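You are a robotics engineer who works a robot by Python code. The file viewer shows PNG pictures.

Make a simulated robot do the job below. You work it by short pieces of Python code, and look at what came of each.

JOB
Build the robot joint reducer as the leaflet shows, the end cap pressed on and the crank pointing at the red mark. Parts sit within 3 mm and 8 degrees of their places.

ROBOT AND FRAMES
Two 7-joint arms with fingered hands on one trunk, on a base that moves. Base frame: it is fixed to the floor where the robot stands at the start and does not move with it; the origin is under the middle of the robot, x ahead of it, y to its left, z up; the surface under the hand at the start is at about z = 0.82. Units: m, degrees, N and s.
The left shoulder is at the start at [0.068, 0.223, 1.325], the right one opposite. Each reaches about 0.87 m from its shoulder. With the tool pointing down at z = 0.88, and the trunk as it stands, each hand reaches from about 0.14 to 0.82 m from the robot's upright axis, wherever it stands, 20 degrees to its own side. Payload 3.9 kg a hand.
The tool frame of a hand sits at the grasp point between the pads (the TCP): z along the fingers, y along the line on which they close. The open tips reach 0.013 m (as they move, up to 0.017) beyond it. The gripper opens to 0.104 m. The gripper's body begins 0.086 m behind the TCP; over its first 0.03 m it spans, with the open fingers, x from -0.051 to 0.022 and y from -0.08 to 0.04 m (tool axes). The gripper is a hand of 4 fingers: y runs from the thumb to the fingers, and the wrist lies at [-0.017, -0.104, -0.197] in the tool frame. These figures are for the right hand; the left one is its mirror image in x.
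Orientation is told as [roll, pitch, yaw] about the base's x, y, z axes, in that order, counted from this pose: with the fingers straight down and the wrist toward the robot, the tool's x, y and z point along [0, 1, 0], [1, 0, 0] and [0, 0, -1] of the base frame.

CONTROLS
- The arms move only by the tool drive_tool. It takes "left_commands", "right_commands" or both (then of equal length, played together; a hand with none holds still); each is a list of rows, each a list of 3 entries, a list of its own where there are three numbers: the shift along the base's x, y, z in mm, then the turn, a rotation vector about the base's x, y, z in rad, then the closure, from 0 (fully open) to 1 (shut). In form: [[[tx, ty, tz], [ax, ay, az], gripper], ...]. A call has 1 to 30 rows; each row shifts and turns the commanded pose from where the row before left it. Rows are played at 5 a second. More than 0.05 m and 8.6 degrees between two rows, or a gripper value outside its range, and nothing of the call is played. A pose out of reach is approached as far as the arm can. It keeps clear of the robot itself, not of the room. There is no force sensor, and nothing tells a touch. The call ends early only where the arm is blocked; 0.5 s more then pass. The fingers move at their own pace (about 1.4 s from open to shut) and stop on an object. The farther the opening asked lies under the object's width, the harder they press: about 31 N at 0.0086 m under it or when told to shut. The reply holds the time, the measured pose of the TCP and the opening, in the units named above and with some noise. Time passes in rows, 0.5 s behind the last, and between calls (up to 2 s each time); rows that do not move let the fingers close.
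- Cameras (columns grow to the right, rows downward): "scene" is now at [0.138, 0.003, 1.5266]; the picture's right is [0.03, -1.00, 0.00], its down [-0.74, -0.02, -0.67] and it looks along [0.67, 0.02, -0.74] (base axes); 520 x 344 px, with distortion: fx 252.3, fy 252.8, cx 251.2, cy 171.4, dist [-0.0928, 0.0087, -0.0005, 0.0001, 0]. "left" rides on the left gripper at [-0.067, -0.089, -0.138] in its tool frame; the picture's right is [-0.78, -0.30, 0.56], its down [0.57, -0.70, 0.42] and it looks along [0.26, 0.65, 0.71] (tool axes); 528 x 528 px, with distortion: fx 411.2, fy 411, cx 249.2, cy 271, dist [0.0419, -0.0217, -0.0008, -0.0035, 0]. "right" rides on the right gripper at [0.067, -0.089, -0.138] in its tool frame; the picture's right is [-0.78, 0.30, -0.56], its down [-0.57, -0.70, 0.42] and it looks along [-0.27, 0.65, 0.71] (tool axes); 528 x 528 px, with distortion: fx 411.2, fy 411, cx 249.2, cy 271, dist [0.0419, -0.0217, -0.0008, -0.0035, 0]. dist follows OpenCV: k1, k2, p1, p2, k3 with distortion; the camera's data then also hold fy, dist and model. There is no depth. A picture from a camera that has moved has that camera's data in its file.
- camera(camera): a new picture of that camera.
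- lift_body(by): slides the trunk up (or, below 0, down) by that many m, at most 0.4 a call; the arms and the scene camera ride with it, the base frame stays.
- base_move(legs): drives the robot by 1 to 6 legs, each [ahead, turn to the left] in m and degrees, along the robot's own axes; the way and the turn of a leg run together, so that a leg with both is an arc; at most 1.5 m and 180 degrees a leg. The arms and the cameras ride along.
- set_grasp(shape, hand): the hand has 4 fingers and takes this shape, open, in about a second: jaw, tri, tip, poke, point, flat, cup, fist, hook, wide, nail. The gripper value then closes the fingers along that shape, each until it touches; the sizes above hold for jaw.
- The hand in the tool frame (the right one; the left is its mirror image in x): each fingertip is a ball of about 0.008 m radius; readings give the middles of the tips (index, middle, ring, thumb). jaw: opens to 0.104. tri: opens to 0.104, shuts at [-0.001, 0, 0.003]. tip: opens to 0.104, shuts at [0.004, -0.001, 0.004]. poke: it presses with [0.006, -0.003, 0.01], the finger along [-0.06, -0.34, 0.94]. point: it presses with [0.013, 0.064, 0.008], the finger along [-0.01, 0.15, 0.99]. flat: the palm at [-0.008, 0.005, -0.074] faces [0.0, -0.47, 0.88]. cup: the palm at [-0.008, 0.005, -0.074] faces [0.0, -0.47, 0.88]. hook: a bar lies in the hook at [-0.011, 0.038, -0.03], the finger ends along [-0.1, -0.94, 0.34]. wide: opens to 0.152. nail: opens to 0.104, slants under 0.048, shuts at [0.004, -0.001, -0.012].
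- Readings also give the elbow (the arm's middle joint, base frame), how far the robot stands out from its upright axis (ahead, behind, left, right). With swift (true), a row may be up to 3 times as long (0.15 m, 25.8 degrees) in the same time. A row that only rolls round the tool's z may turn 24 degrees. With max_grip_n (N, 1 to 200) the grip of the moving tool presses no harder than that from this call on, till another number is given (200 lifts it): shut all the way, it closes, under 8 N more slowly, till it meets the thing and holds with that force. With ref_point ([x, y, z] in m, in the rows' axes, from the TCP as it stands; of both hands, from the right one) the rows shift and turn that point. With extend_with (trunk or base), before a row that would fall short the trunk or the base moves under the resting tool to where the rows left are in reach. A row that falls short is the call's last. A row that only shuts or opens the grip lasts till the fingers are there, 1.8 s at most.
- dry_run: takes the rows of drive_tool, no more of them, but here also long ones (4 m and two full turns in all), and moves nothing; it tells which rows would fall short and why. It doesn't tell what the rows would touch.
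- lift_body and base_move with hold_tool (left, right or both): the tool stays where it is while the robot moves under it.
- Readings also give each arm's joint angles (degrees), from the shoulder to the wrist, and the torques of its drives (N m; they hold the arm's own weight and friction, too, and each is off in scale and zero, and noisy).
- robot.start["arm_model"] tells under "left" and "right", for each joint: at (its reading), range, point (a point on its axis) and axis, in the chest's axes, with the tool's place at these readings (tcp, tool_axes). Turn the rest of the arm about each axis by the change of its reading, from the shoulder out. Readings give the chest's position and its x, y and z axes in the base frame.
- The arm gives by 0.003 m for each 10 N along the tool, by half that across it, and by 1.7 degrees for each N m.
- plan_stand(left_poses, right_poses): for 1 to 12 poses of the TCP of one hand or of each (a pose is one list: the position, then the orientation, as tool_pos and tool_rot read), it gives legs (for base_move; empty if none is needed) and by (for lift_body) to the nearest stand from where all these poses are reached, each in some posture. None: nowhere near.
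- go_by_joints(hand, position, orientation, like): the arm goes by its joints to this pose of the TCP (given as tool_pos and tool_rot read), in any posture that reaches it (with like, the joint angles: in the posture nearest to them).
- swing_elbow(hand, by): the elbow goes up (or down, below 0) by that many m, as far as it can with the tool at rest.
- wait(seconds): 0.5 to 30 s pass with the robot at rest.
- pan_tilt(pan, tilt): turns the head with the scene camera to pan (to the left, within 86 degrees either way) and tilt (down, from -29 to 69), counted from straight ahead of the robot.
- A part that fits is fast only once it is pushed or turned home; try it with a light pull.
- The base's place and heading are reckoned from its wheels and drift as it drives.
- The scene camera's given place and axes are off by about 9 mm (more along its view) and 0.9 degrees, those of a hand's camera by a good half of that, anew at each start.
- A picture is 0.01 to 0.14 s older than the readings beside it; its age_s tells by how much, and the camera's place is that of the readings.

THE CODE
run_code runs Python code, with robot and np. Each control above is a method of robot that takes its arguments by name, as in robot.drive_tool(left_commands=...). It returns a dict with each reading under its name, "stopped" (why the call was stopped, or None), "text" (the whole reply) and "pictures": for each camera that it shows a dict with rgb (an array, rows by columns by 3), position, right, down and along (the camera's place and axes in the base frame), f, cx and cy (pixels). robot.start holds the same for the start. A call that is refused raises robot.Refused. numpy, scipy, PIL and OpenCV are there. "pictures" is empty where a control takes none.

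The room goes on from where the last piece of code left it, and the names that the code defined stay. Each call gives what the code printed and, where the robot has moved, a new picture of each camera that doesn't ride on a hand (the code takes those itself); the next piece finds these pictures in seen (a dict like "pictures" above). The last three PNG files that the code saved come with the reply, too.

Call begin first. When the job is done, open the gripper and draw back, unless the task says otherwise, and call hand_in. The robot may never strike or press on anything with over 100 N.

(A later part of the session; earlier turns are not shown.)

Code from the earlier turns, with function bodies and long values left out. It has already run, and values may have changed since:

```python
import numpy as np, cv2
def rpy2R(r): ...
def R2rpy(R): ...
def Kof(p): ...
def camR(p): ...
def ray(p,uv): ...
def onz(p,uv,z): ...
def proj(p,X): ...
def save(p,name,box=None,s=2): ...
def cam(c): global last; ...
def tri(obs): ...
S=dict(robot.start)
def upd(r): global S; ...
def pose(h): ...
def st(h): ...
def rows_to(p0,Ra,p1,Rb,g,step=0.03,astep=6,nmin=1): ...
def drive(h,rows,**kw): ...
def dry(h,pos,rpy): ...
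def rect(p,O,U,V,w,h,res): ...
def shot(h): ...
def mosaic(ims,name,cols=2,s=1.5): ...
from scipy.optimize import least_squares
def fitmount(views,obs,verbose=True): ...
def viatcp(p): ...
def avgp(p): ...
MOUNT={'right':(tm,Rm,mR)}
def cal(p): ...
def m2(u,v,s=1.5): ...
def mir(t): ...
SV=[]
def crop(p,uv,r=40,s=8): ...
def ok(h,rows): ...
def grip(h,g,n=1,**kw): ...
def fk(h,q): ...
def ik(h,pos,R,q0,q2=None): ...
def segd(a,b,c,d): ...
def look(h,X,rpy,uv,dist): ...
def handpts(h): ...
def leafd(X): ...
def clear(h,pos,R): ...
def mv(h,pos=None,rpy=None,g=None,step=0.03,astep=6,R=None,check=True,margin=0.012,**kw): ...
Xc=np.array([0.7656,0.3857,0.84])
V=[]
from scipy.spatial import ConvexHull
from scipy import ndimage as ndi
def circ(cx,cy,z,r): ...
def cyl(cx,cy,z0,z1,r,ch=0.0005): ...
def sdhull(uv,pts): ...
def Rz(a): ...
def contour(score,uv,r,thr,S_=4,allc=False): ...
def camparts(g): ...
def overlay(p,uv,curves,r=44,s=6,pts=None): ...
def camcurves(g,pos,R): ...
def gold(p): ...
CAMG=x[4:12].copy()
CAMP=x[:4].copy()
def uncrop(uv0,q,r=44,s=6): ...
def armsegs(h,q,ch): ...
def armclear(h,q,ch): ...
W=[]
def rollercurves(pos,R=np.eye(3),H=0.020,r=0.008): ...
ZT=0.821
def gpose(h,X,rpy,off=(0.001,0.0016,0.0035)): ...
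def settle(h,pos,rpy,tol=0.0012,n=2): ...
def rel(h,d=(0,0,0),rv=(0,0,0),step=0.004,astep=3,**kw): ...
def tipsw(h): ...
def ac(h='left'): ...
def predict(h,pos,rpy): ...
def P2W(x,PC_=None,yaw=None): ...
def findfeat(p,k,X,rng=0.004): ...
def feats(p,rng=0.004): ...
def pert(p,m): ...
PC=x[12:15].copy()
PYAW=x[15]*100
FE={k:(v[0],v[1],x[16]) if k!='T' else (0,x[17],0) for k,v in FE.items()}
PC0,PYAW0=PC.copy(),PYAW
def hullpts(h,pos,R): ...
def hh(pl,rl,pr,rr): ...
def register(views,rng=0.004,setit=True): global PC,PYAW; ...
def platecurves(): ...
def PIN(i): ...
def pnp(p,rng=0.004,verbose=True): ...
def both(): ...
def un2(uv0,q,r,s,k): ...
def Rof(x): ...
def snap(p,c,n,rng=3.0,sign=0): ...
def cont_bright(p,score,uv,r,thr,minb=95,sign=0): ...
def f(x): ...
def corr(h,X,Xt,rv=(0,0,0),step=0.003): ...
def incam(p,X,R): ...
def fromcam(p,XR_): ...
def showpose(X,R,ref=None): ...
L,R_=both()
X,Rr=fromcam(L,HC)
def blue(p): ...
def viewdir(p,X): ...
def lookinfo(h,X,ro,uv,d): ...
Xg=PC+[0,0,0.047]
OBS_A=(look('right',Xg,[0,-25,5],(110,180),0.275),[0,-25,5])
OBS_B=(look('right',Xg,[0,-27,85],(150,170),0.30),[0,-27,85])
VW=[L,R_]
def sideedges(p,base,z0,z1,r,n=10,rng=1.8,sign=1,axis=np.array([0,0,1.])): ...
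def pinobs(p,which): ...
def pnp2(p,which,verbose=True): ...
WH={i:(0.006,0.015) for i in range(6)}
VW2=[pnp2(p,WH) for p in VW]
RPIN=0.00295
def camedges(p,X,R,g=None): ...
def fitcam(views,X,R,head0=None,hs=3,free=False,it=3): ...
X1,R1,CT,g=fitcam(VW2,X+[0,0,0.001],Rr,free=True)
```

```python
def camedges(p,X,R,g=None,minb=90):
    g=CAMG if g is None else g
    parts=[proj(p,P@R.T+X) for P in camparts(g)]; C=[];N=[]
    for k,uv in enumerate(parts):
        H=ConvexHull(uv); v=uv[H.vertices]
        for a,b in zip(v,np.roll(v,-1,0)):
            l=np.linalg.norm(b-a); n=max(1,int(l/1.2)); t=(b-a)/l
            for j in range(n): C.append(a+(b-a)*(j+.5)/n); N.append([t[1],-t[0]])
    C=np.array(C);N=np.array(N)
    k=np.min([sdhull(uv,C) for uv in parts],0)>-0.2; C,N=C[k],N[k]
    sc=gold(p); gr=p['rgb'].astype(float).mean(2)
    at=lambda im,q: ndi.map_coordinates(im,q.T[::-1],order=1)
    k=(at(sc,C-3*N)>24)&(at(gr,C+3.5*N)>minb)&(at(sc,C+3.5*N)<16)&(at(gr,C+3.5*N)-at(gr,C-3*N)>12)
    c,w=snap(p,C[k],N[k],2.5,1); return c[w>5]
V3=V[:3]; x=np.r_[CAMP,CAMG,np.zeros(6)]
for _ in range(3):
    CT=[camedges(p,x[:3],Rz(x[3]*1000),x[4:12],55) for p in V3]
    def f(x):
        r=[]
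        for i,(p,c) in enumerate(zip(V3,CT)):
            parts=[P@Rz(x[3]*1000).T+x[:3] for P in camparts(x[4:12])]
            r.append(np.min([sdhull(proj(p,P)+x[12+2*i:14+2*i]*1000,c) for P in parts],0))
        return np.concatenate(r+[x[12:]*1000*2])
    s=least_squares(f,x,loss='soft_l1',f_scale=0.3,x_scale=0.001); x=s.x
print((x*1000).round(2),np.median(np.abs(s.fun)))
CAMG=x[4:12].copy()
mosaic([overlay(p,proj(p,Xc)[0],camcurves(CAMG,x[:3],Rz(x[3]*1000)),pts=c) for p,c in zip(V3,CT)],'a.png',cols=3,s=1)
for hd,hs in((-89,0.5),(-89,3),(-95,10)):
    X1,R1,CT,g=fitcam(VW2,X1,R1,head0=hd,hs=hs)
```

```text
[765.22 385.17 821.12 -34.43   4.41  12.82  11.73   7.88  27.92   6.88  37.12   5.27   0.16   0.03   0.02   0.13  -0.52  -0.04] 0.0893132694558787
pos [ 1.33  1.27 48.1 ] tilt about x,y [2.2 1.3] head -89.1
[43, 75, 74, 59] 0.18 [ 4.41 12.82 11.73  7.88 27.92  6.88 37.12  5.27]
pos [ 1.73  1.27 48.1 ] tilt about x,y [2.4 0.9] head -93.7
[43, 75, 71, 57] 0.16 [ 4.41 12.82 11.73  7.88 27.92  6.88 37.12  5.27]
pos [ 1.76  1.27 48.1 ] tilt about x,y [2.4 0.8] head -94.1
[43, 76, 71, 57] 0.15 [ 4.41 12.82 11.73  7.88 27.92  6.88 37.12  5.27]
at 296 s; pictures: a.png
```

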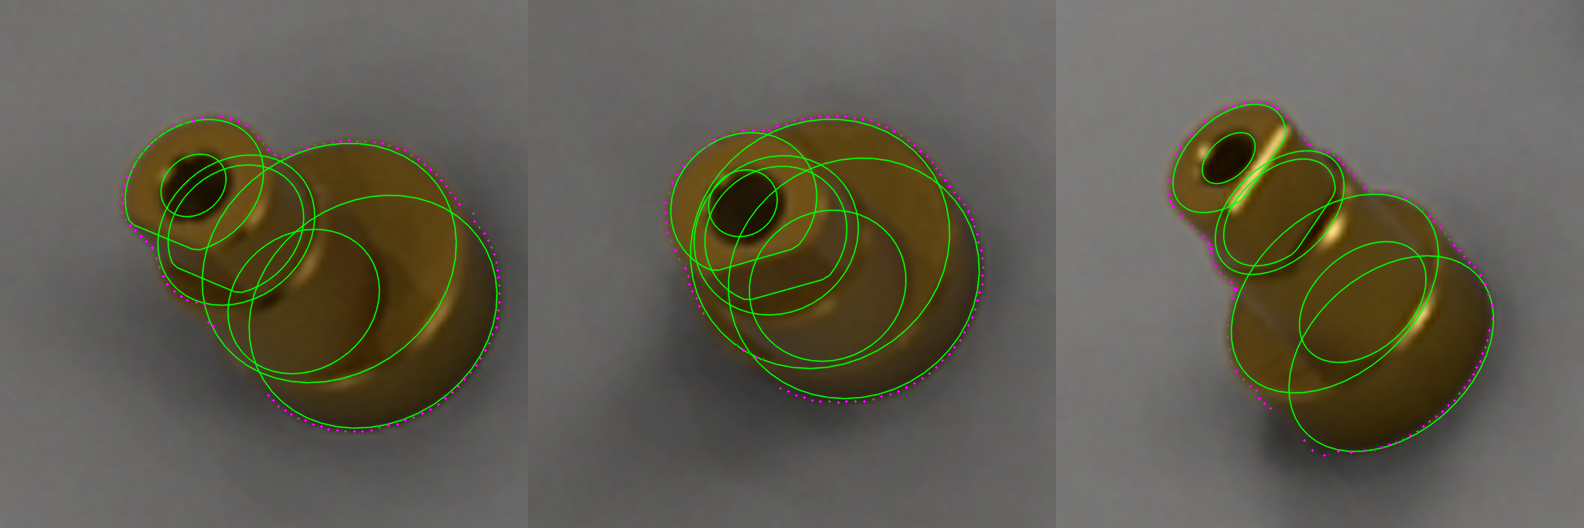

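```python
CAMG=np.array([4.5,12.85,11.8,7.9,27.9,6.9,37.1,5.0])/1000
X1,R1,CT,g=fitcam(VW2,X1,R1,head0=-90,hs=3)
HC=incam(VW2[0],X1,R1)
def both(which=None,verbose=False):
    upd(robot.wait(seconds=0.5)); out=[]
    for h in('left','right'):
        p=cam(h); p['tcp'],p['R']=pose(h); p['tips']=np.array(S[h+'_fingertips']); out.append(pnp2(cal(p),WH if which is None else which,verbose))
    return out
def tiltfix(R): z=R[:,2]; return np.degrees([z[1],-z[0]])
corr('left',X1,PC+[0,0,0.0475],(*tiltfix(R1),3.5))
L,R_=both(); X,Rr=fromcam(L,HC); showpose(X,Rr)
_=fitcam([L,R_],X,Rr,hs=0.5)
mosaic([overlay(p,proj(p,X+[0,0,0.005])[0],camcurves(CAMG,X,Rr)+platecurves()[:2],r=55,s=6) for p in (L,R_)],'a.png',cols=2,s=1)
```

```text
pos [ 1.76  1.36 48.09] tilt about x,y [2.3 1. ] head -94.0
[43, 74, 72, 57] 0.17 [ 4.5  12.85 11.8   7.9  27.9   6.9  37.1   5.  ]
pos [-0.34 -0.19 48.  ] tilt about x,y [-0.1 -0.2] head -91.0
pos [-0.49 -0.22 48.1 ] tilt about x,y [-1.2 -0.2] head -91.0
[42, 58] 0.1 [ 4.5  12.85 11.8   7.9  27.9   6.9  37.1   5.  ]
at 297 s; pictures: scene, a.png
```

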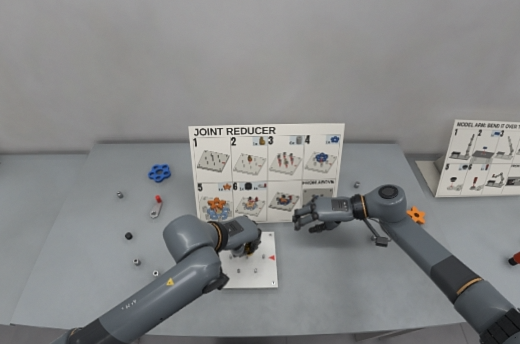

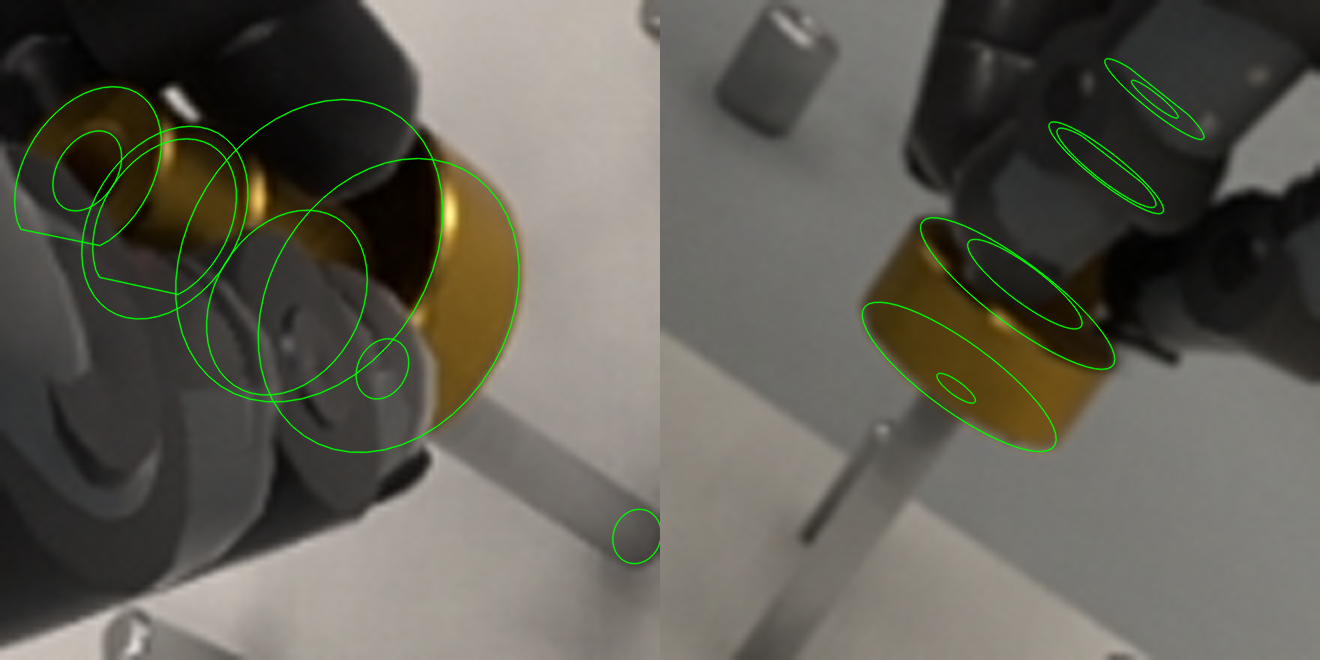

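```python
def held(h,HC_,which=None):
    p=pnp2(cal(shot(h)),WH if which is None else which,False); X,R=fromcam(p,HC_); return X,R,p
for i in range(5):
    e=X-PC; rel('left',(-e[0]*0.7,-e[1]*0.7,-0.0015)); X,Rr,L=held('left',HC); showpose(X,Rr)
L,R_=both(); X,Rr=fromcam(L,HC); _=fitcam([L,R_],X,Rr,hs=0.5)
mosaic([overlay(p,proj(p,X+[0,0,0.005])[0],camcurves(CAMG,X,Rr)+platecurves()[:2],r=55,s=6) for p in (L,R_)],'a.png',cols=2,s=1)
```

```text
pos [-0.16 -0.27 46.66] tilt about x,y [-0.  -0.1] head -90.9
pos [-0.03 -0.35 45.28] tilt about x,y [-0.  -0.1] head -90.9
pos [ 0.31  0.4  43.5 ] tilt about x,y [-0.  0.] head -91.0
pos [ 0.4   0.24 42.11] tilt about x,y [-0.  -0.1] head -91.0
pos [-0.23  0.05 41.37] tilt about x,y [-0.  -0.1] head -91.0
pos [-0.16  0.08 41.44] tilt about x,y [-0.8 -0.7] head -90.9
[44, 59] 0.12 [ 4.5  12.85 11.8   7.9  27.9   6.9  37.1   5.  ]
at 303 s; pictures: scene, a.png
```

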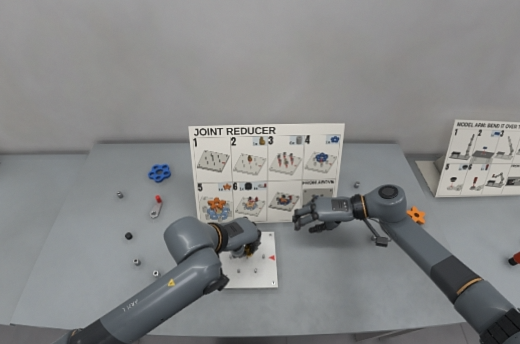

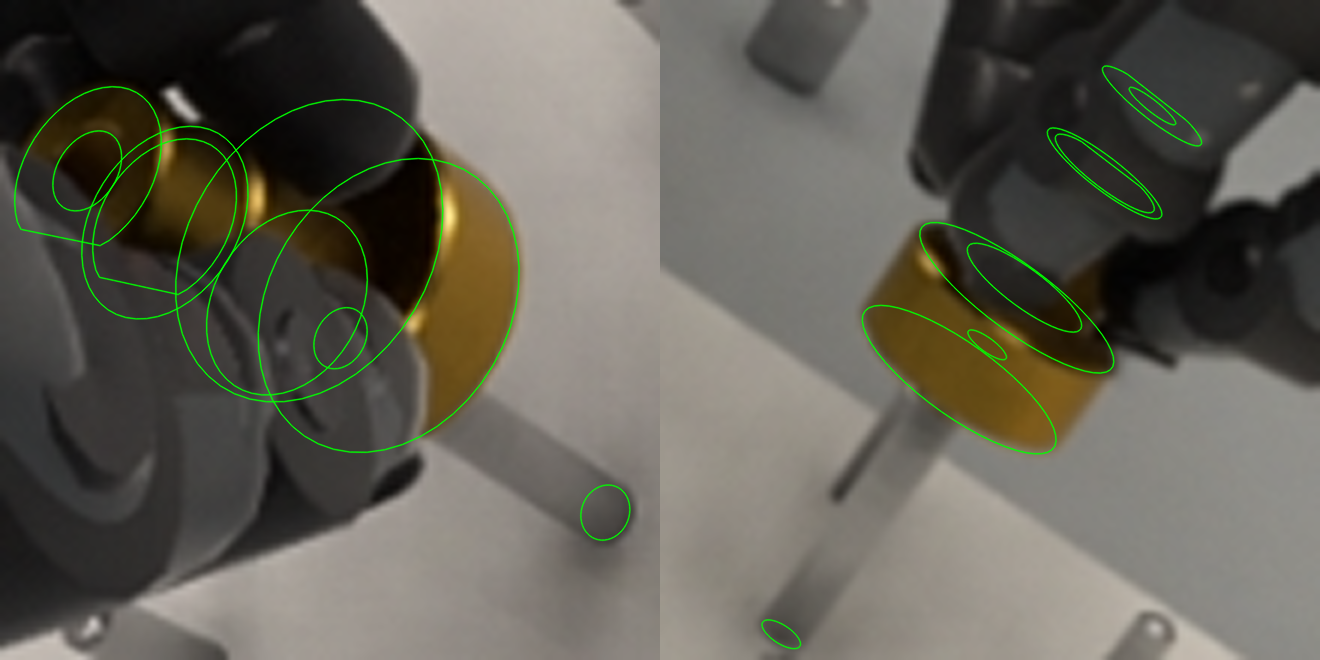

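```python
WH2={i:(0.006,0.015) for i in range(6)}
for i in range(10):
    e=X-PC; dz=min(0.006,e[2]-0.0003)
    if dz<0.0005: break
    rel('left',(-e[0]*0.5,-e[1]*0.5,-dz),step=0.002); X2,Rr,L=held('left',HC,WH2); showpose(X2,Rr)
    if X[2]-X2[2]<dz-0.0025: X=X2; print('lag'); break
    X=X2
L,R_=both(WH2); X,Rr=fromcam(L,HC); _=fitcam([L,R_],X,Rr,hs=0.5); st('left')
mosaic([overlay(p,proj(p,X+[0,0,0.005])[0],camcurves(CAMG,X,Rr)+platecurves()[:2],r=66,s=5) for p in (L,R_)],'a.png',cols=2,s=1)
```

```text
pos [-0.07 -0.35 34.91] tilt about x,y [ 0. -0.] head -90.9
pos [ 0.25  0.25 28.98] tilt about x,y [-0.1 -0.1] head -91.0
pos [ 0.07  0.15 22.95] tilt about x,y [-0.1 -0.1] head -91.0
pos [ 0.31 -0.25 16.66] tilt about x,y [-0.1 -0.1] head -91.0
pos [ 0.05 -0.34 10.78] tilt about x,y [-0.  -0.1] head -90.9
pos [-0.07  0.03  4.47] tilt about x,y [-0.1 -0.1] head -91.0
pos [-0.21 -0.12  0.6 ] tilt about x,y [-0.1 -0.1] head -91.0
pos [ 0.01 -0.23  0.28] tilt about x,y [-1.7 -0.9] head -91.0
[27, 43] 0.13 [ 4.5  12.85 11.8   7.9  27.9   6.9  37.1   5.  ]
left [0.4021 0.0129 0.8624] [-2.3, -5.0, -49.3] w 0.0048 q [-2.2, 28.1, -50.0, 116.5, 15.0, -50.7, 4.8] t 314.8
at 315 s; pictures: scene, a.png
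```

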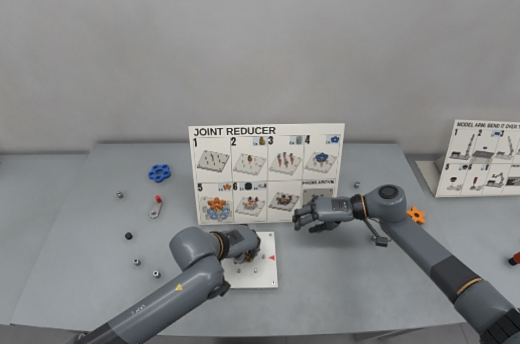

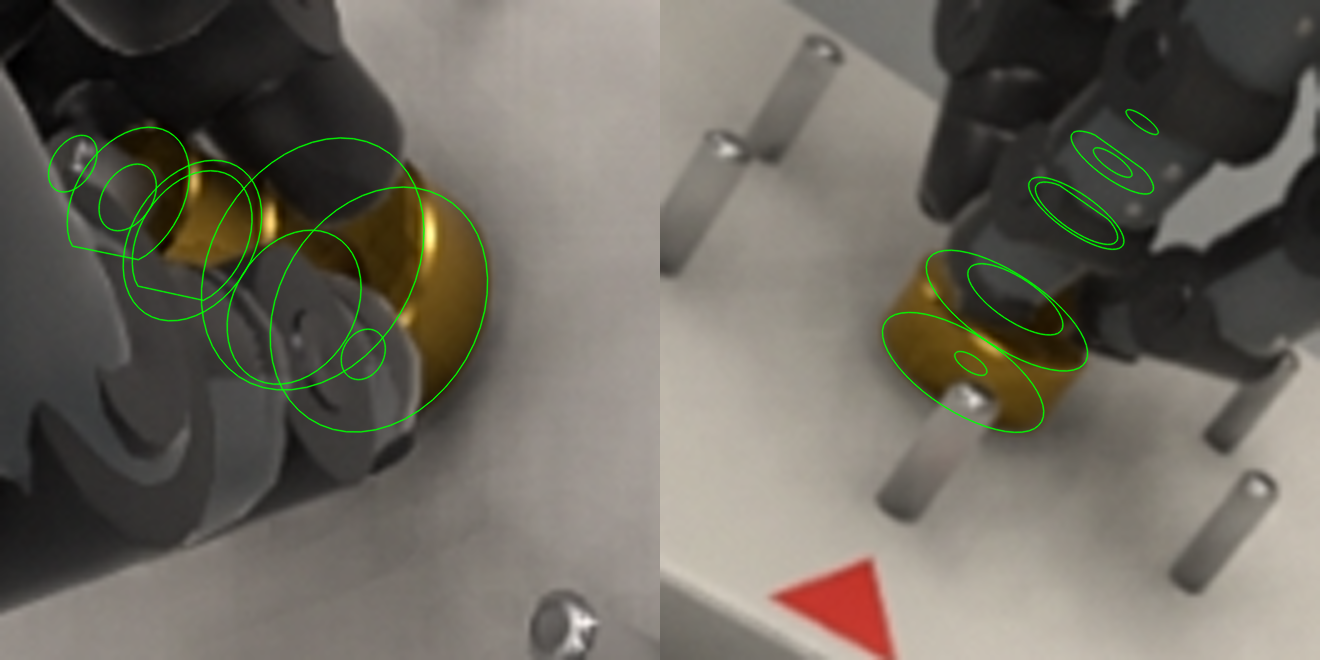

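```python
corr('left',X,X-[0,0,0.001],(0,0,2.0))
grip('left',0.72); grip('left',0.72,2); rel('left',(0,0,0.06),step=0.008); st('left')
CV=[]
for rpy,uv,d in (([0,15,-60],(350,290),0.22),([0,15,0],(350,290),0.22)):
    t=look('left',PC+[0,0,0.02],rpy,uv,d); t[2]=max(t[2],0.915)
    mv('left',t,rpy); CV.append(pnp2(cal(shot('left')),WH2))
CV.append(pnp2(cal(shot('right')),WH2))
X1,R1,CT,g=fitcam(CV,PC,Rz(-89),hs=20)
mosaic([overlay(p,proj(p,X1+[0,0,0.02])[0],camcurves(CAMG,X1,R1),r=44,s=6,pts=c) for p,c in zip(CV,CT)],'a.png',cols=3,s=1)
```

```text
left [0.4005 0.0131 0.9196] [-2.3, -5.1, -47.2] w 0.0293 q [-2.0, 28.1, -48.3, 125.6, 13.7, -60.1, 8.6] t 319.7
left ['SFR', 'SNR', 'T'] [(0, np.float64(0.13), np.float64(5.9)), (1, np.float64(0.14), np.float64(5.9)), (2, np.float64(0.2), np.float64(6.1)), (3, np.float64(0.3), np.float64(5.7)), (4, np.float64(0.45), np.float64(5.8)), (5, np.float64(0.22), np.float64(5.8))] after [ 0.04  0.02 -0.02 -0.05 -0.05 -0.03]
left ['SFR', 'SNL', 'T'] [(0, np.float64(0.15), np.float64(5.9)), (1, np.float64(0.09), np.float64(6.0)), (2, np.float64(0.1), np.float64(6.0)), (4, np.float64(0.4), np.float64(5.6)), (5, np.float64(0.08), np.float64(6.1))] after [-0.09  0.01  0.06 -0.17  0.04]
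right ['SFL', 'SFR', 'T'] [(0, np.float64(0.06), np.float64(5.9)), (1, np.float64(0.16), np.float64(5.8)), (2, np.float64(0.19), np.float64(5.7)), (4, np.float64(0.17), np.float64(5.8)), (5, np.float64(0.08), np.float64(5.9))] after [ 0.03 -0.05 -0.06 -0.05  0.01]
pos [-0.59 -0.    0.05] tilt about x,y [-0.2  0.8] head -86.6
[62, 78, 133] 0.18 [ 4.5  12.85 11.8   7.9  27.9   6.9  37.1   5.  ]
at 325 s; pictures: scene, a.png
```

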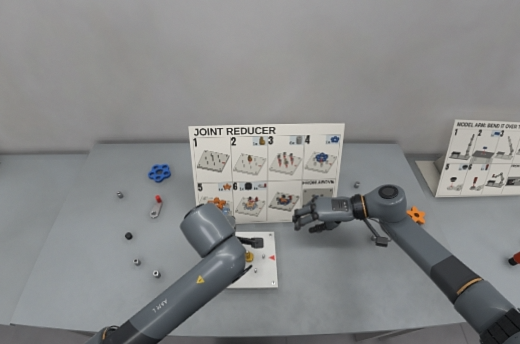

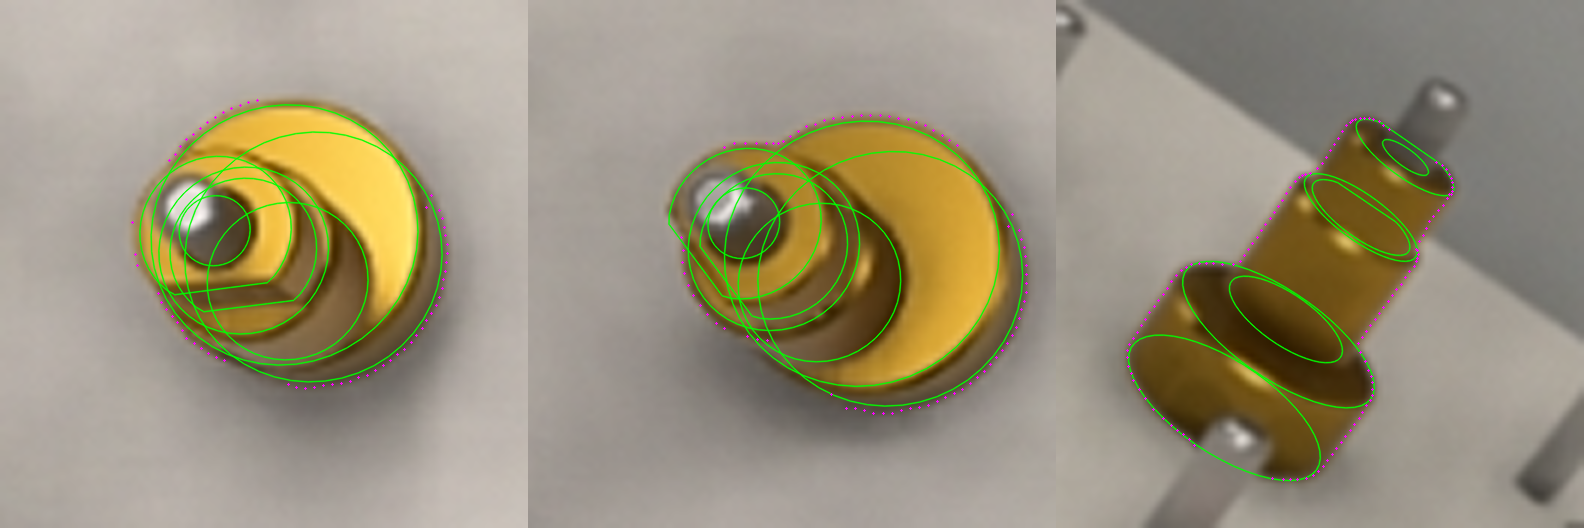

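```python
RG=dict(r=0.0079,H=0.022,rh=0.0036,ch=0.0008)
def hullsamples(uv,ds=1.0):
    v=uv[ConvexHull(uv).vertices]; v=np.r_[v,v[:1]]; l=np.r_[0,np.cumsum(np.linalg.norm(np.diff(v,axis=0),axis=1))]
    t=np.arange(ds/2,l[-1],ds); C=np.c_[np.interp(t,l,v[:,0]),np.interp(t,l,v[:,1])]
    T_=np.roll(C,-1,0)-np.roll(C,1,0); T_/=np.linalg.norm(T_,axis=1,keepdims=True)
    return C,np.c_[T_[:,1],-T_[:,0]]
def rparts(X,R,g): return cyl(0,0,0,g['H'],g['r'],g['ch'])@R.T+X, circ(0,0,g['H']-0.0003,g['rh'])@R.T+X
def gray(p):
    if 'g' not in p: p['g']=p['rgb'].astype('f4').mean(2)
    return p['g']
def at(im,q): return ndi.map_coordinates(im,np.moveaxis(q,-1,0)[::-1],order=1,mode='nearest')
def coarse(p,X,R,g,rng=16,hole=True):
    body,ho=rparts(X,R,g); G=np.log(ndi.gaussian_filter(gray(p),0.7)+15)
    d=np.mgrid[-rng:rng+.1:0.5,-rng:rng+.1:0.5].reshape(2,-1).T
    C,N=hullsamples(proj(p,body),2); Q=C[None]+d[:,None]
    sc=np.minimum(np.abs(at(G,Q+N)-at(G,Q-N)),0.15).mean(1)
    if hole:
        C,N=hullsamples(proj(p,ho),1.5); Q=C[None]+d[:,None]
        sc=sc+0.4*np.clip(at(G,Q+1.2*N)-at(G,Q-1.2*N),-0.1,0.4).mean(1)
    k=sc.argmax(); return d[k],sc[k]
def redges(p,X,R,g,rng=1.8,occ=None,hole=True):
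    body,ho=rparts(X,R,g); C,N=hullsamples(proj(p,body))
    k=np.ones(len(C),bool) if occ is None else ~occ(p,C,N)
    c,w=snap(p,C[k],N[k],rng,0) if k.any() else (np.zeros((0,2)),np.zeros(0)); A=c[w>6]
    B=np.zeros((0,2))
    if hole:
        C,N=hullsamples(proj(p,ho)); G=gray(p)
        k=(at(G,C-1.5*N)<at(G,C+1.5*N)-6)&(np.max([at(G,C+t*N) for t in(-2,-1,0,1,2)],0)<np.median(at(G,C+2.5*N))+30)
        if occ is not None: k&=~occ(p,C,N,True)
        if k.sum()>5: c,w=snap(p,C[k],N[k],1.5,1); B=c[w>5]
    return A,B
def fitroller(views,X,R=np.eye(3),g=RG,dof='xy',occ=None,it=3,freeg=False,hole=True,verbose=True,ref=None,tsig=3):
    x=np.r_[X,-R[1,2]/100,R[0,2]/100,g['r'],g['H'],g['rh']]; x0=x.copy()
    idx={'xy':[0,1],'xyz':[0,1,2],'all':[0,1,2,3,4]}[dof]+([5,6,7] if freeg else [])
    def un(y):
        z=x0.copy(); z[idx]=y; return z[:3],Rof(np.r_[z[3:5]*100,0]),dict(g,r=z[5],H=z[6],rh=z[7])
    y=x[idx]
    for i in range(it):
        E=[redges(p,*un(y),rng=2.2 if i==0 else 1.6,occ=occ,hole=hole) for p in views]
        def f(y):
            body,ho=rparts(*un(y)); r=[]
            for p,(A,B) in zip(views,E):
                if len(A): r.append(sdhull(proj(p,body),A))
                if len(B): r.append(sdhull(proj(p,ho),B))
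            if dof=='all': r.append((y[3:5]-x0[3:5])*100/np.radians(tsig)*0.3)
            return np.concatenate(r)
        s=least_squares(f,y,loss='cauchy',f_scale=0.35,x_scale=0.001); y=s.x
    X,R,g=un(y)
    if verbose: showpose(X,R,np.zeros(3) if ref is None else ref); print('  n',[(len(a),len(b)) for a,b in E],'med',np.median(np.abs(s.fun)).round(2),{k:round(v*1000,2) for k,v in g.items()} if freeg else '')
    return X,R,[np.r_[a,b] for a,b in E],g
def rcurves(X,R=np.eye(3),g=RG): return [c@R.T+X for c in(circ(0,0,g['ch']/2,g['r']-g['ch']/3),circ(0,0,g['H']-g['ch']/2,g['r']-g['ch']/3),circ(0,0,g['H'],g['rh']))]
X,R,E,g=fitroller(W,np.array([0.4669,-0.3718,0.8213]),dof='xyz',freeg=True)
ims=[overlay(p,proj(p,X+[0,0,0.011])[0],rcurves(X,R,g),pts=e) for p,e in zip(W,E)]
for p,X0 in((SV[0],[0.3554,0.2528,ZT]),(SV[0],[0.3878,0.317,ZT])):
    X0=np.array(X0); d,sc=coarse(p,X0,np.eye(3),RG); X0=onz(p,proj(p,X0+[0,0,0.011])+d,ZT+0.011)[0]-[0,0,0.011]; print(d,sc)
    X,R,E,g=fitroller([p],X0,freeg=True); ims.append(overlay(p,proj(p,X+[0,0,0.011])[0],rcurves(X,R,g),pts=E[0]))
mosaic(ims,'a.png',cols=3,s=1)
```

```text
pos [ 466.96 -371.85  820.92] tilt about x,y [-0.  0.] head 0.0
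  n [(90, 30), (92, 34), (115, 29)] med 0.17 {'r': np.float64(7.9), 'H': np.float64(22.05), 'rh': np.float64(3.99), 'ch': 0.8}
[-1.  2.] 0.29687136
pos [355.34 253.56 821.  ] tilt about x,y [-0.  0.] head 0.0
  n [(103, 23)] med 0.13 {'r': np.float64(7.88), 'H': np.float64(20.96), 'rh': np.float64(3.46), 'ch': 0.8}
[0. 3.] 0.28677306
pos [387.25 317.81 821.  ] tilt about x,y [-0.  0.] head 0.0
  n [(86, 29)] med 0.15 {'r': np.float64(7.85), 'H': np.float64(20.52), 'rh': np.float64(3.38), 'ch': 0.8}
at 325 s; pictures: a.png
```

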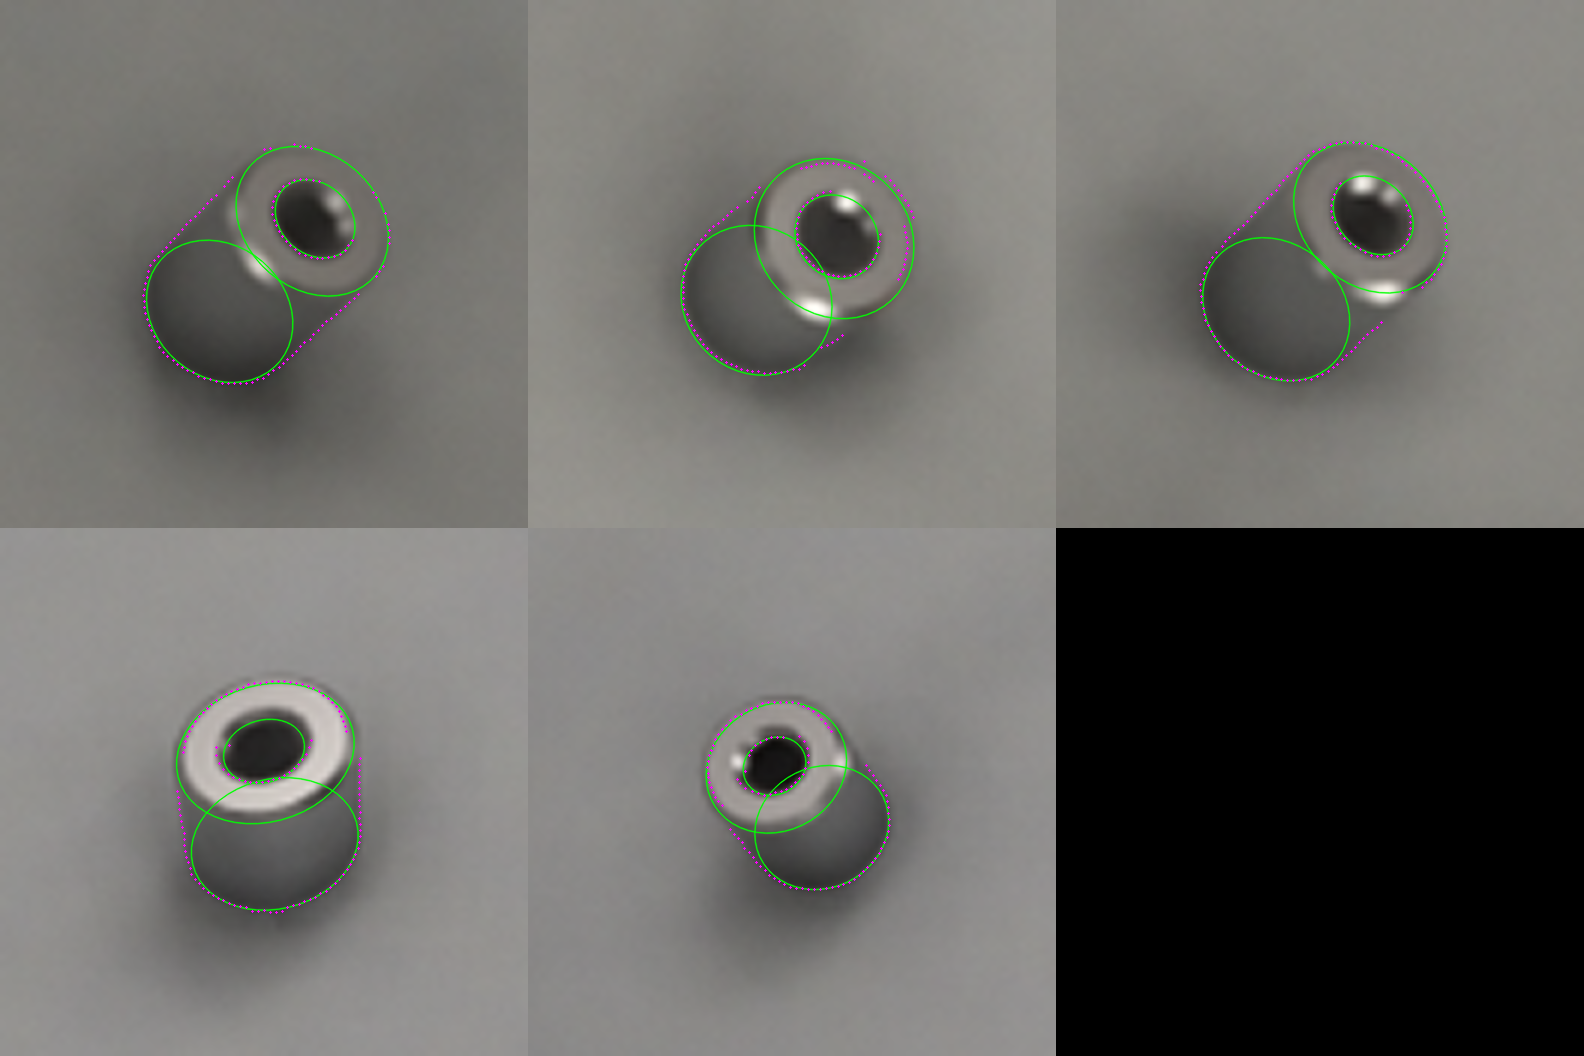

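```python
RG=dict(r=0.00795,H=0.022,rh=0.0039,ch=0.001)
def cur(X): X=np.array(X,float); return (X-PC0)@Rz(PYAW-PYAW0).T+PC
def locroller(p,X0,rng=22):
    d,sc=coarse(p,X0,np.eye(3),RG,rng); X0=onz(p,proj(p,X0+[0,0,0.011])+d,ZT+0.011)[0]-[0,0,0.011]
    X,R,E,g=fitroller([p],X0,g=RG,verbose=False); print('roller',X.round(4),'coarse',d,round(float(sc),2),'n',len(E[0]))
    return X,overlay(p,proj(p,X+[0,0,0.011])[0],rcurves(X,R,RG),pts=E[0]),sc
def approach(h,X0,yaw,hg=0.0150):
    rp=[0,0,yaw]; uv=(335,310) if h=='left' else (165,310)
    t=look(h,X0+[0,0,0.011],rp,uv,0.225); p,_=pose(h)
    if np.linalg.norm((t-p)[:2])>0.08: mv(h,[t[0],t[1],max(t[2],min(p[2],0.95),0.92)],rp,g=0.68)
    mv(h,t,rp,g=0.68,step=0.015); a=cal(shot(h)); X,im1,sc=locroller(a,X0)
    if sc<0.15: save(a,'a.png'); raise RuntimeError('roller not found')
    g=gpose(h,X+[0,0,hg],rp,(0.001,0.001,0.0035))
    mv(h,g+[0,0,0.024],rp,step=0.012); b=cal(shot(h)); X2,im2,sc=locroller(b,X,8)
    if np.linalg.norm(X2-X)>0.004: mosaic([im1,im2],'a.png',s=1); raise RuntimeError('mismatch')
    X=(X+X2)/2; g=gpose(h,X+[0,0,hg],rp,(0.001,0.001,0.0035))
    p=b['position']-camR(b)@MOUNT[h][2][:3]-b['R']@MOUNT[h][0]
    rel(h,np.r_[(g-p)[:2],-0.004],step=0.004); rel(h,(0,0,(g-p)[2]+0.004),step=0.006); c=cal(shot(h)); print('err mm',((c['tcp']-g)*1000).round(1))
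    return X,[im1,im2,overlay(c,proj(c,X+[0,0,0.011])[0],rcurves(X,np.eye(3),RG))]
def take(h,n=6,up=0.03):
    grip(h,1.0,max_grip_n=n); grip(h,1.0,3); a=cal(shot(h)); print(S[h+'_fingertips'])
    rel(h,(0,0,up),step=0.006); b=cal(shot(h)); print(S[h+'_fingertips'],S[h+'_gripper_width']); return a,b
mv('left',[0.38,0.12,0.95],[0,0,-30])
Xr,ims=approach('left',cur([0.3554,0.2533,ZT]),-40)
mosaic(ims,'a.png',cols=3,s=1)
```

```text
roller [0.3542 0.258  0.821 ] coarse [ 0.5 -1.5] 0.25 n 140
roller [0.3511 0.2581 0.821 ] coarse [4.5 1.5] 0.19 n 115
err mm [ 0.1 -0.6 -1.1]
at 335 s; pictures: scene, a.png
```

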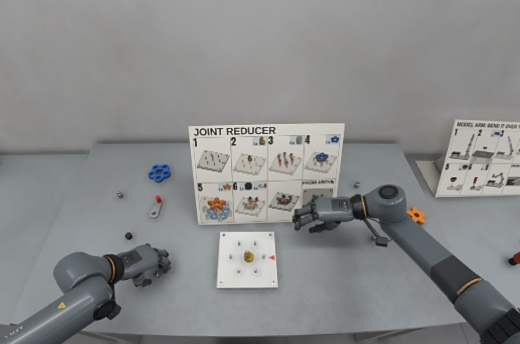

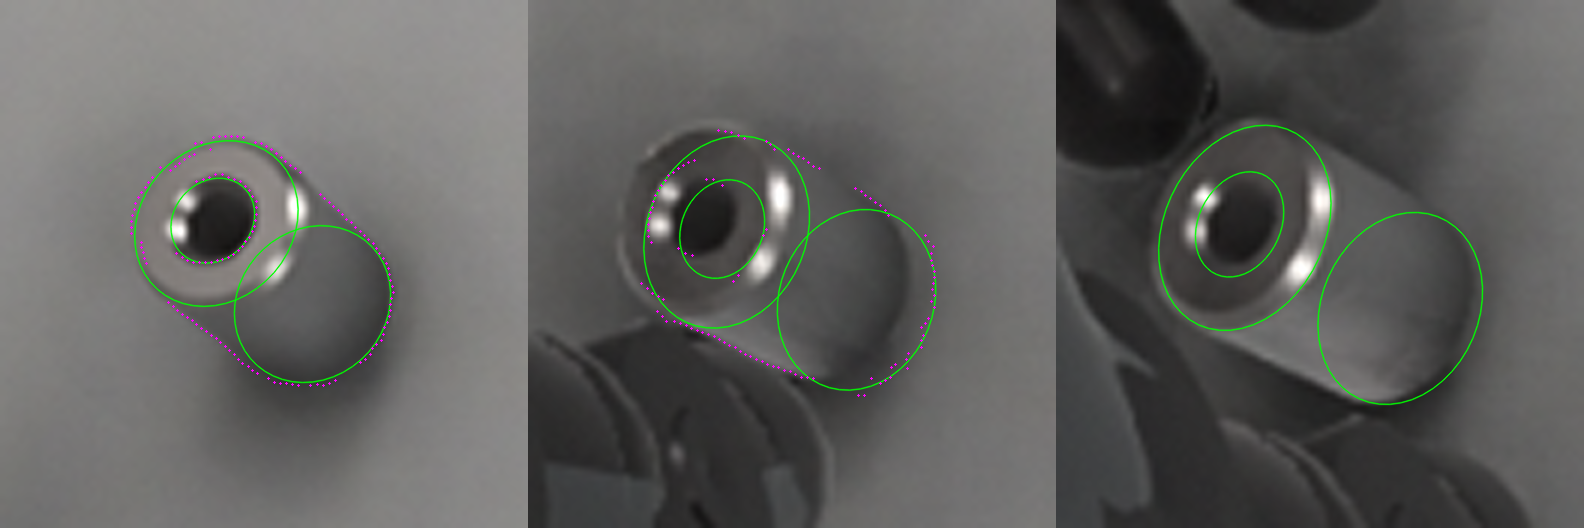

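```python
rel('left',(0.0008,0,0.0005)); a,b=take('left')
def hover(h,i,yaw,z=0.024,hg=0.015):
    rp=[0,0,yaw]; t=gpose(h,P2W(PIN(i))+[0,0,z+hg],rp,(0.001,0.0,0.0035)); p,_=pose(h)
    mv(h,[p[0],p[1],0.925]); mv(h,[t[0],t[1],0.925],rp,step=0.025); mv(h,t,rp,step=0.008); return t
Xg=P2W(PIN(5))+[0,0,0.024]
# observer
ro=[0,-22,45]; to,k,z=lookinfo('right',Xg+[0,0,0.01],ro,(130,190),0.30); print(hh(Xg+[0,0,0.02],[0,0,-60],to,ro))
dry('right',to,ro)
```

```text
[[-0.0083, 0.0149, 0.0039], [0.0116, 0.012, 0.0047], [0.0301, -0.0063, -0.0604], [-0.0001, -0.0124, 0.0028]]
[[-0.0083, 0.0149, 0.0039], [0.0116, 0.012, 0.0047], [0.0301, -0.0063, -0.0604], [-0.0001, -0.0124, 0.0028]] 0.0076
[0, -22, 45] (130, 190) [ 0.326 -0.17   0.911] view (np.float64(49.0), np.float64(26.0), np.float64(0.31)) zmin 0.878 hh 0.312 [0.487 0.184]
0.047
every row is in reach
right fingertips at the last pose, as now bent (base frame): [[0.337, -0.147, 0.917], [0.351, -0.161, 0.917], [0.329, -0.21, 0.959], [0.311, -0.185, 0.899]]
at 340 s; pictures: scene
```

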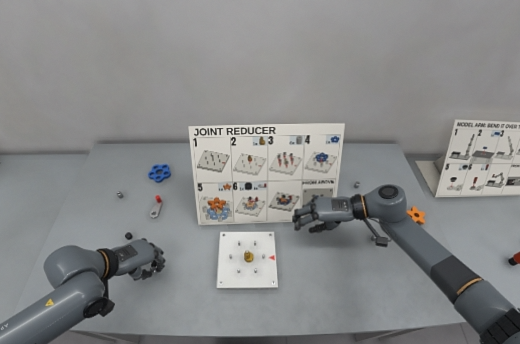

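```python
mv('right',[0.42,-0.22,1.0],[0,-27,85]); mv('right',[0.38,-0.38,1.12],[0,-27,85]); st('right')
r=upd(robot.go_by_joints(hand='right',position=[0.38,-0.38,1.12],orientation=[0,0,50],like=[-20,45,25,130,75,-90,-35])); st('right')
mv('right',[0.35,-0.25,0.98],[0,-10,50]); st('right')
mv('right',to,ro); st('right')
hover('left',5,-60); st('left')
WH={i:(0.006,0.015) for i in range(6)}
L,R_=both(WH,True)
mosaic([L,R_]+[overlay(p,proj(p,Xg+[0,0,0.005])[0],rcurves(Xg,np.eye(3),RG),r=44,s=6) for p in (L,R_)],'a.png',cols=2,s=1.4)
```

```text
right [ 0.3824 -0.3796  1.1191] [0.2, -27.1, 85.3] w 0.0305 q [-22.8, 75.0, 12.7, 87.3, -39.2, 92.1, 78.0] t 343.2
right [ 0.3793 -0.3792  1.1198] [-0.4, -0.1, 50.0] w 0.0305 q [-19.3, 45.9, 40.0, 133.3, 89.4, -96.3, -33.0] t 347.5
right [ 0.3499 -0.251   0.9801] [0.3, -9.9, 50.1] w 0.0305 q [-35.9, 26.2, 13.3, 143.0, 66.2, -73.1, -43.9] t 349.3
right [ 0.3258 -0.1697  0.9101] [0.1, -21.9, 44.9] w 0.0305 q [-47.6, 13.3, -2.4, 138.8, 61.5, -53.9, -61.2] t 350.6
left [ 0.3668 -0.0077  0.881 ] [-0.1, 0.1, -59.7] w 0.0066 q [5.1, 32.0, -58.4, 121.5, 17.4, -58.7, 5.5] t 355.6
left ['SNR'] [(2, np.float64(0.89), np.float64(5.9)), (3, np.float64(1.07), np.float64(5.8)), (5, np.float64(0.43), np.float64(5.8))] after [-0.02 -0.01  0.  ]
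right ['SFR', 'SNR', 'T'] [(0, np.float64(0.06), np.float64(5.7)), (1, np.float64(0.02), np.float64(5.7)), (4, np.float64(0.09), np.float64(5.7))] after [-0.03  0.02 -0.  ]
at 356 s; pictures: scene, a.png
```

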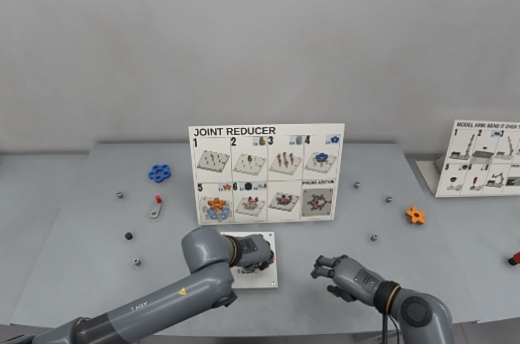

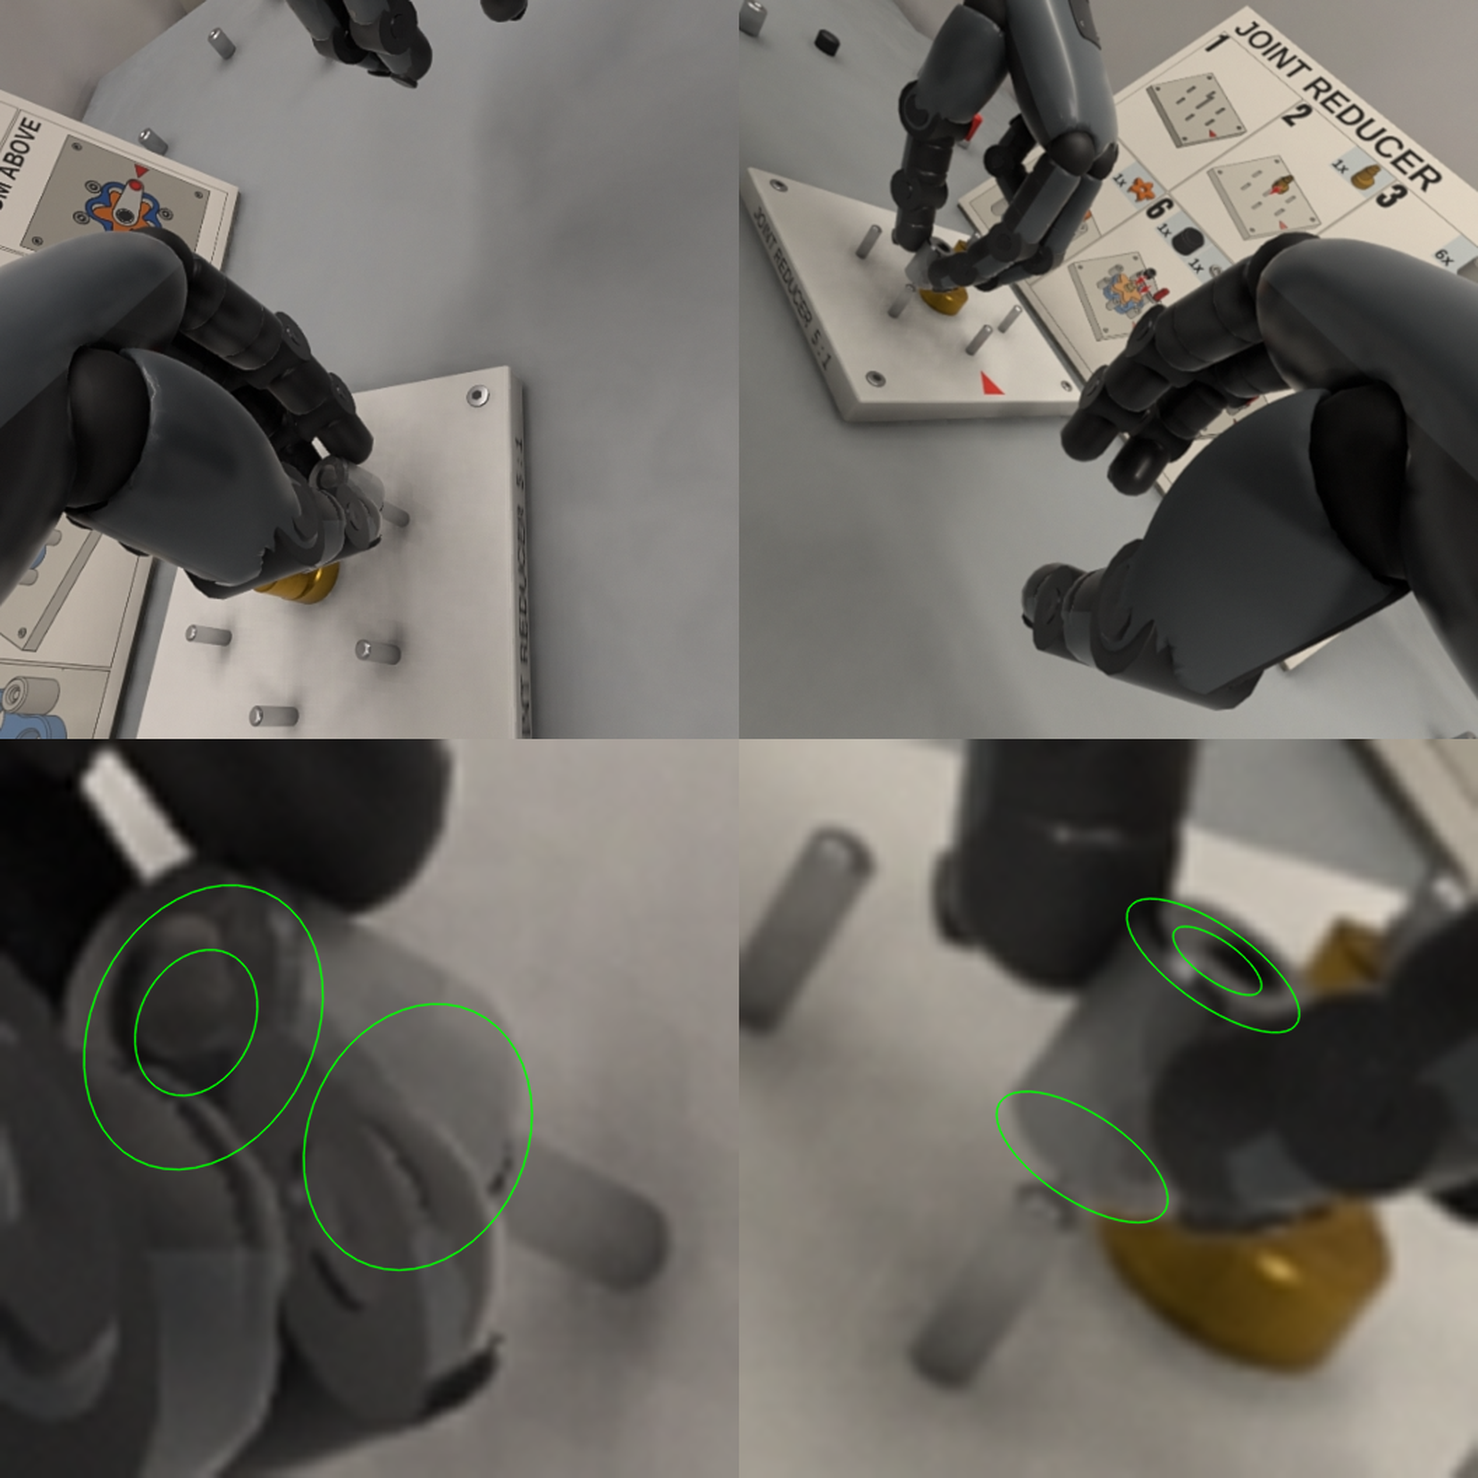

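```python
def multi(h,n=3):
    ps_=[cam(h) for _ in range(n)]; p=ps_[-1]
    p['rgb']=np.mean([q['rgb'].astype('f4') for q in ps_],0).round().astype('u1')
    p['tcp'],p['R']=pose(h); p['tips']=np.array(S[h+'_fingertips']); return p
def both(which=None,verbose=False,n=3):
    upd(robot.wait(seconds=0.5))
    return [pnp2(cal(multi(h,n)),WH if which is None else which,verbose) for h in('left','right')]
def mkocc(hp,X):
    h=hp['name']; sx=1 if h=='left' else -1
    Rc=camR(hp); R=hp['R']; tcp=hp['position']-Rc@MOUNT[h][2][:3]-R@MOUNT[h][0]; T=hp['tips']
    caps=[(T[3],T[3]+[0,-0.004,-0.014],0.0095),(T[3]+[0,-0.004,-0.014],T[3]+[0,-0.012,-0.035],0.0115),(T[3]+[0,-0.012,-0.035],np.array([0,-0.05,-0.08]),0.014)]+[(T[i],T[i]+[0,0.018,-0.018],0.0085) for i in(0,1)]
    sp=np.array([np.r_[tcp+R@(a+(b-a)*t),r] for a,b,r in caps for t in np.linspace(0,1,8)])
    def occ(p,C,N,hole=False):
        uv=proj(p,sp[:,:3]); dep=(sp[:,:3]-p['position'])@p['along']; rp=sp[:,3]/dep*411*1.05
        hd=(sp[:,:2]-X[:2])@(p['position']-X)[:2]/np.linalg.norm((p['position']-X)[:2])
        D=np.linalg.norm(C[:,None]-uv[None],axis=2)-rp
        front=hd>-0.004
        o=(D[:,front].min(1)<1.5) if front.any() else np.zeros(len(C),bool)
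        if (~front).any() and not hole: o|=np.abs(D[:,~front].min(1))<2.0
        return o
    return occ
def enh(a):
    g=a.astype('f4'); lo,hi=np.percentile(g,[1,99]); return (np.clip((g-lo)/(hi-lo),0,1)**0.8*255).astype('u1')
def ov(p,X,curves,pts=None,r=36,s=9):
    q=dict(p); uv=proj(p,X)[0]; u,v=np.round(uv).astype(int); a=p['rgb'][max(0,v-r):v+r,max(0,u-r):u+r]
    lo,hi=np.percentile(a,[1,99]); q['rgb']=(np.clip((p['rgb']-lo)/(hi-lo),0,1)**0.85*255).astype('u1')
    return overlay(q,uv,curves,r=r,s=s,pts=pts)
L,R_=both()
X0=Xg+np.array([0.0008,-0.0005,0.001])
X,Rr,E,_=fitroller([L,R_],X0,g=RG,dof='all',occ=mkocc(L,X0),ref=P2W(PIN(5)),it=4)
mosaic([ov(p,X+[0,0,0.009],[]) for p in(L,R_)]+[ov(p,X+[0,0,0.009],rcurves(X,Rr,RG),e) for p,e in zip((L,R_),E)],'a.png',cols=2,s=1)
```

```text
pos [-0.13 -1.03 25.21] tilt about x,y [-1.2  5.1] head -0.1
  n [(48, 9), (60, 14)] med 0.19
at 357 s; pictures: scene, a.png
```

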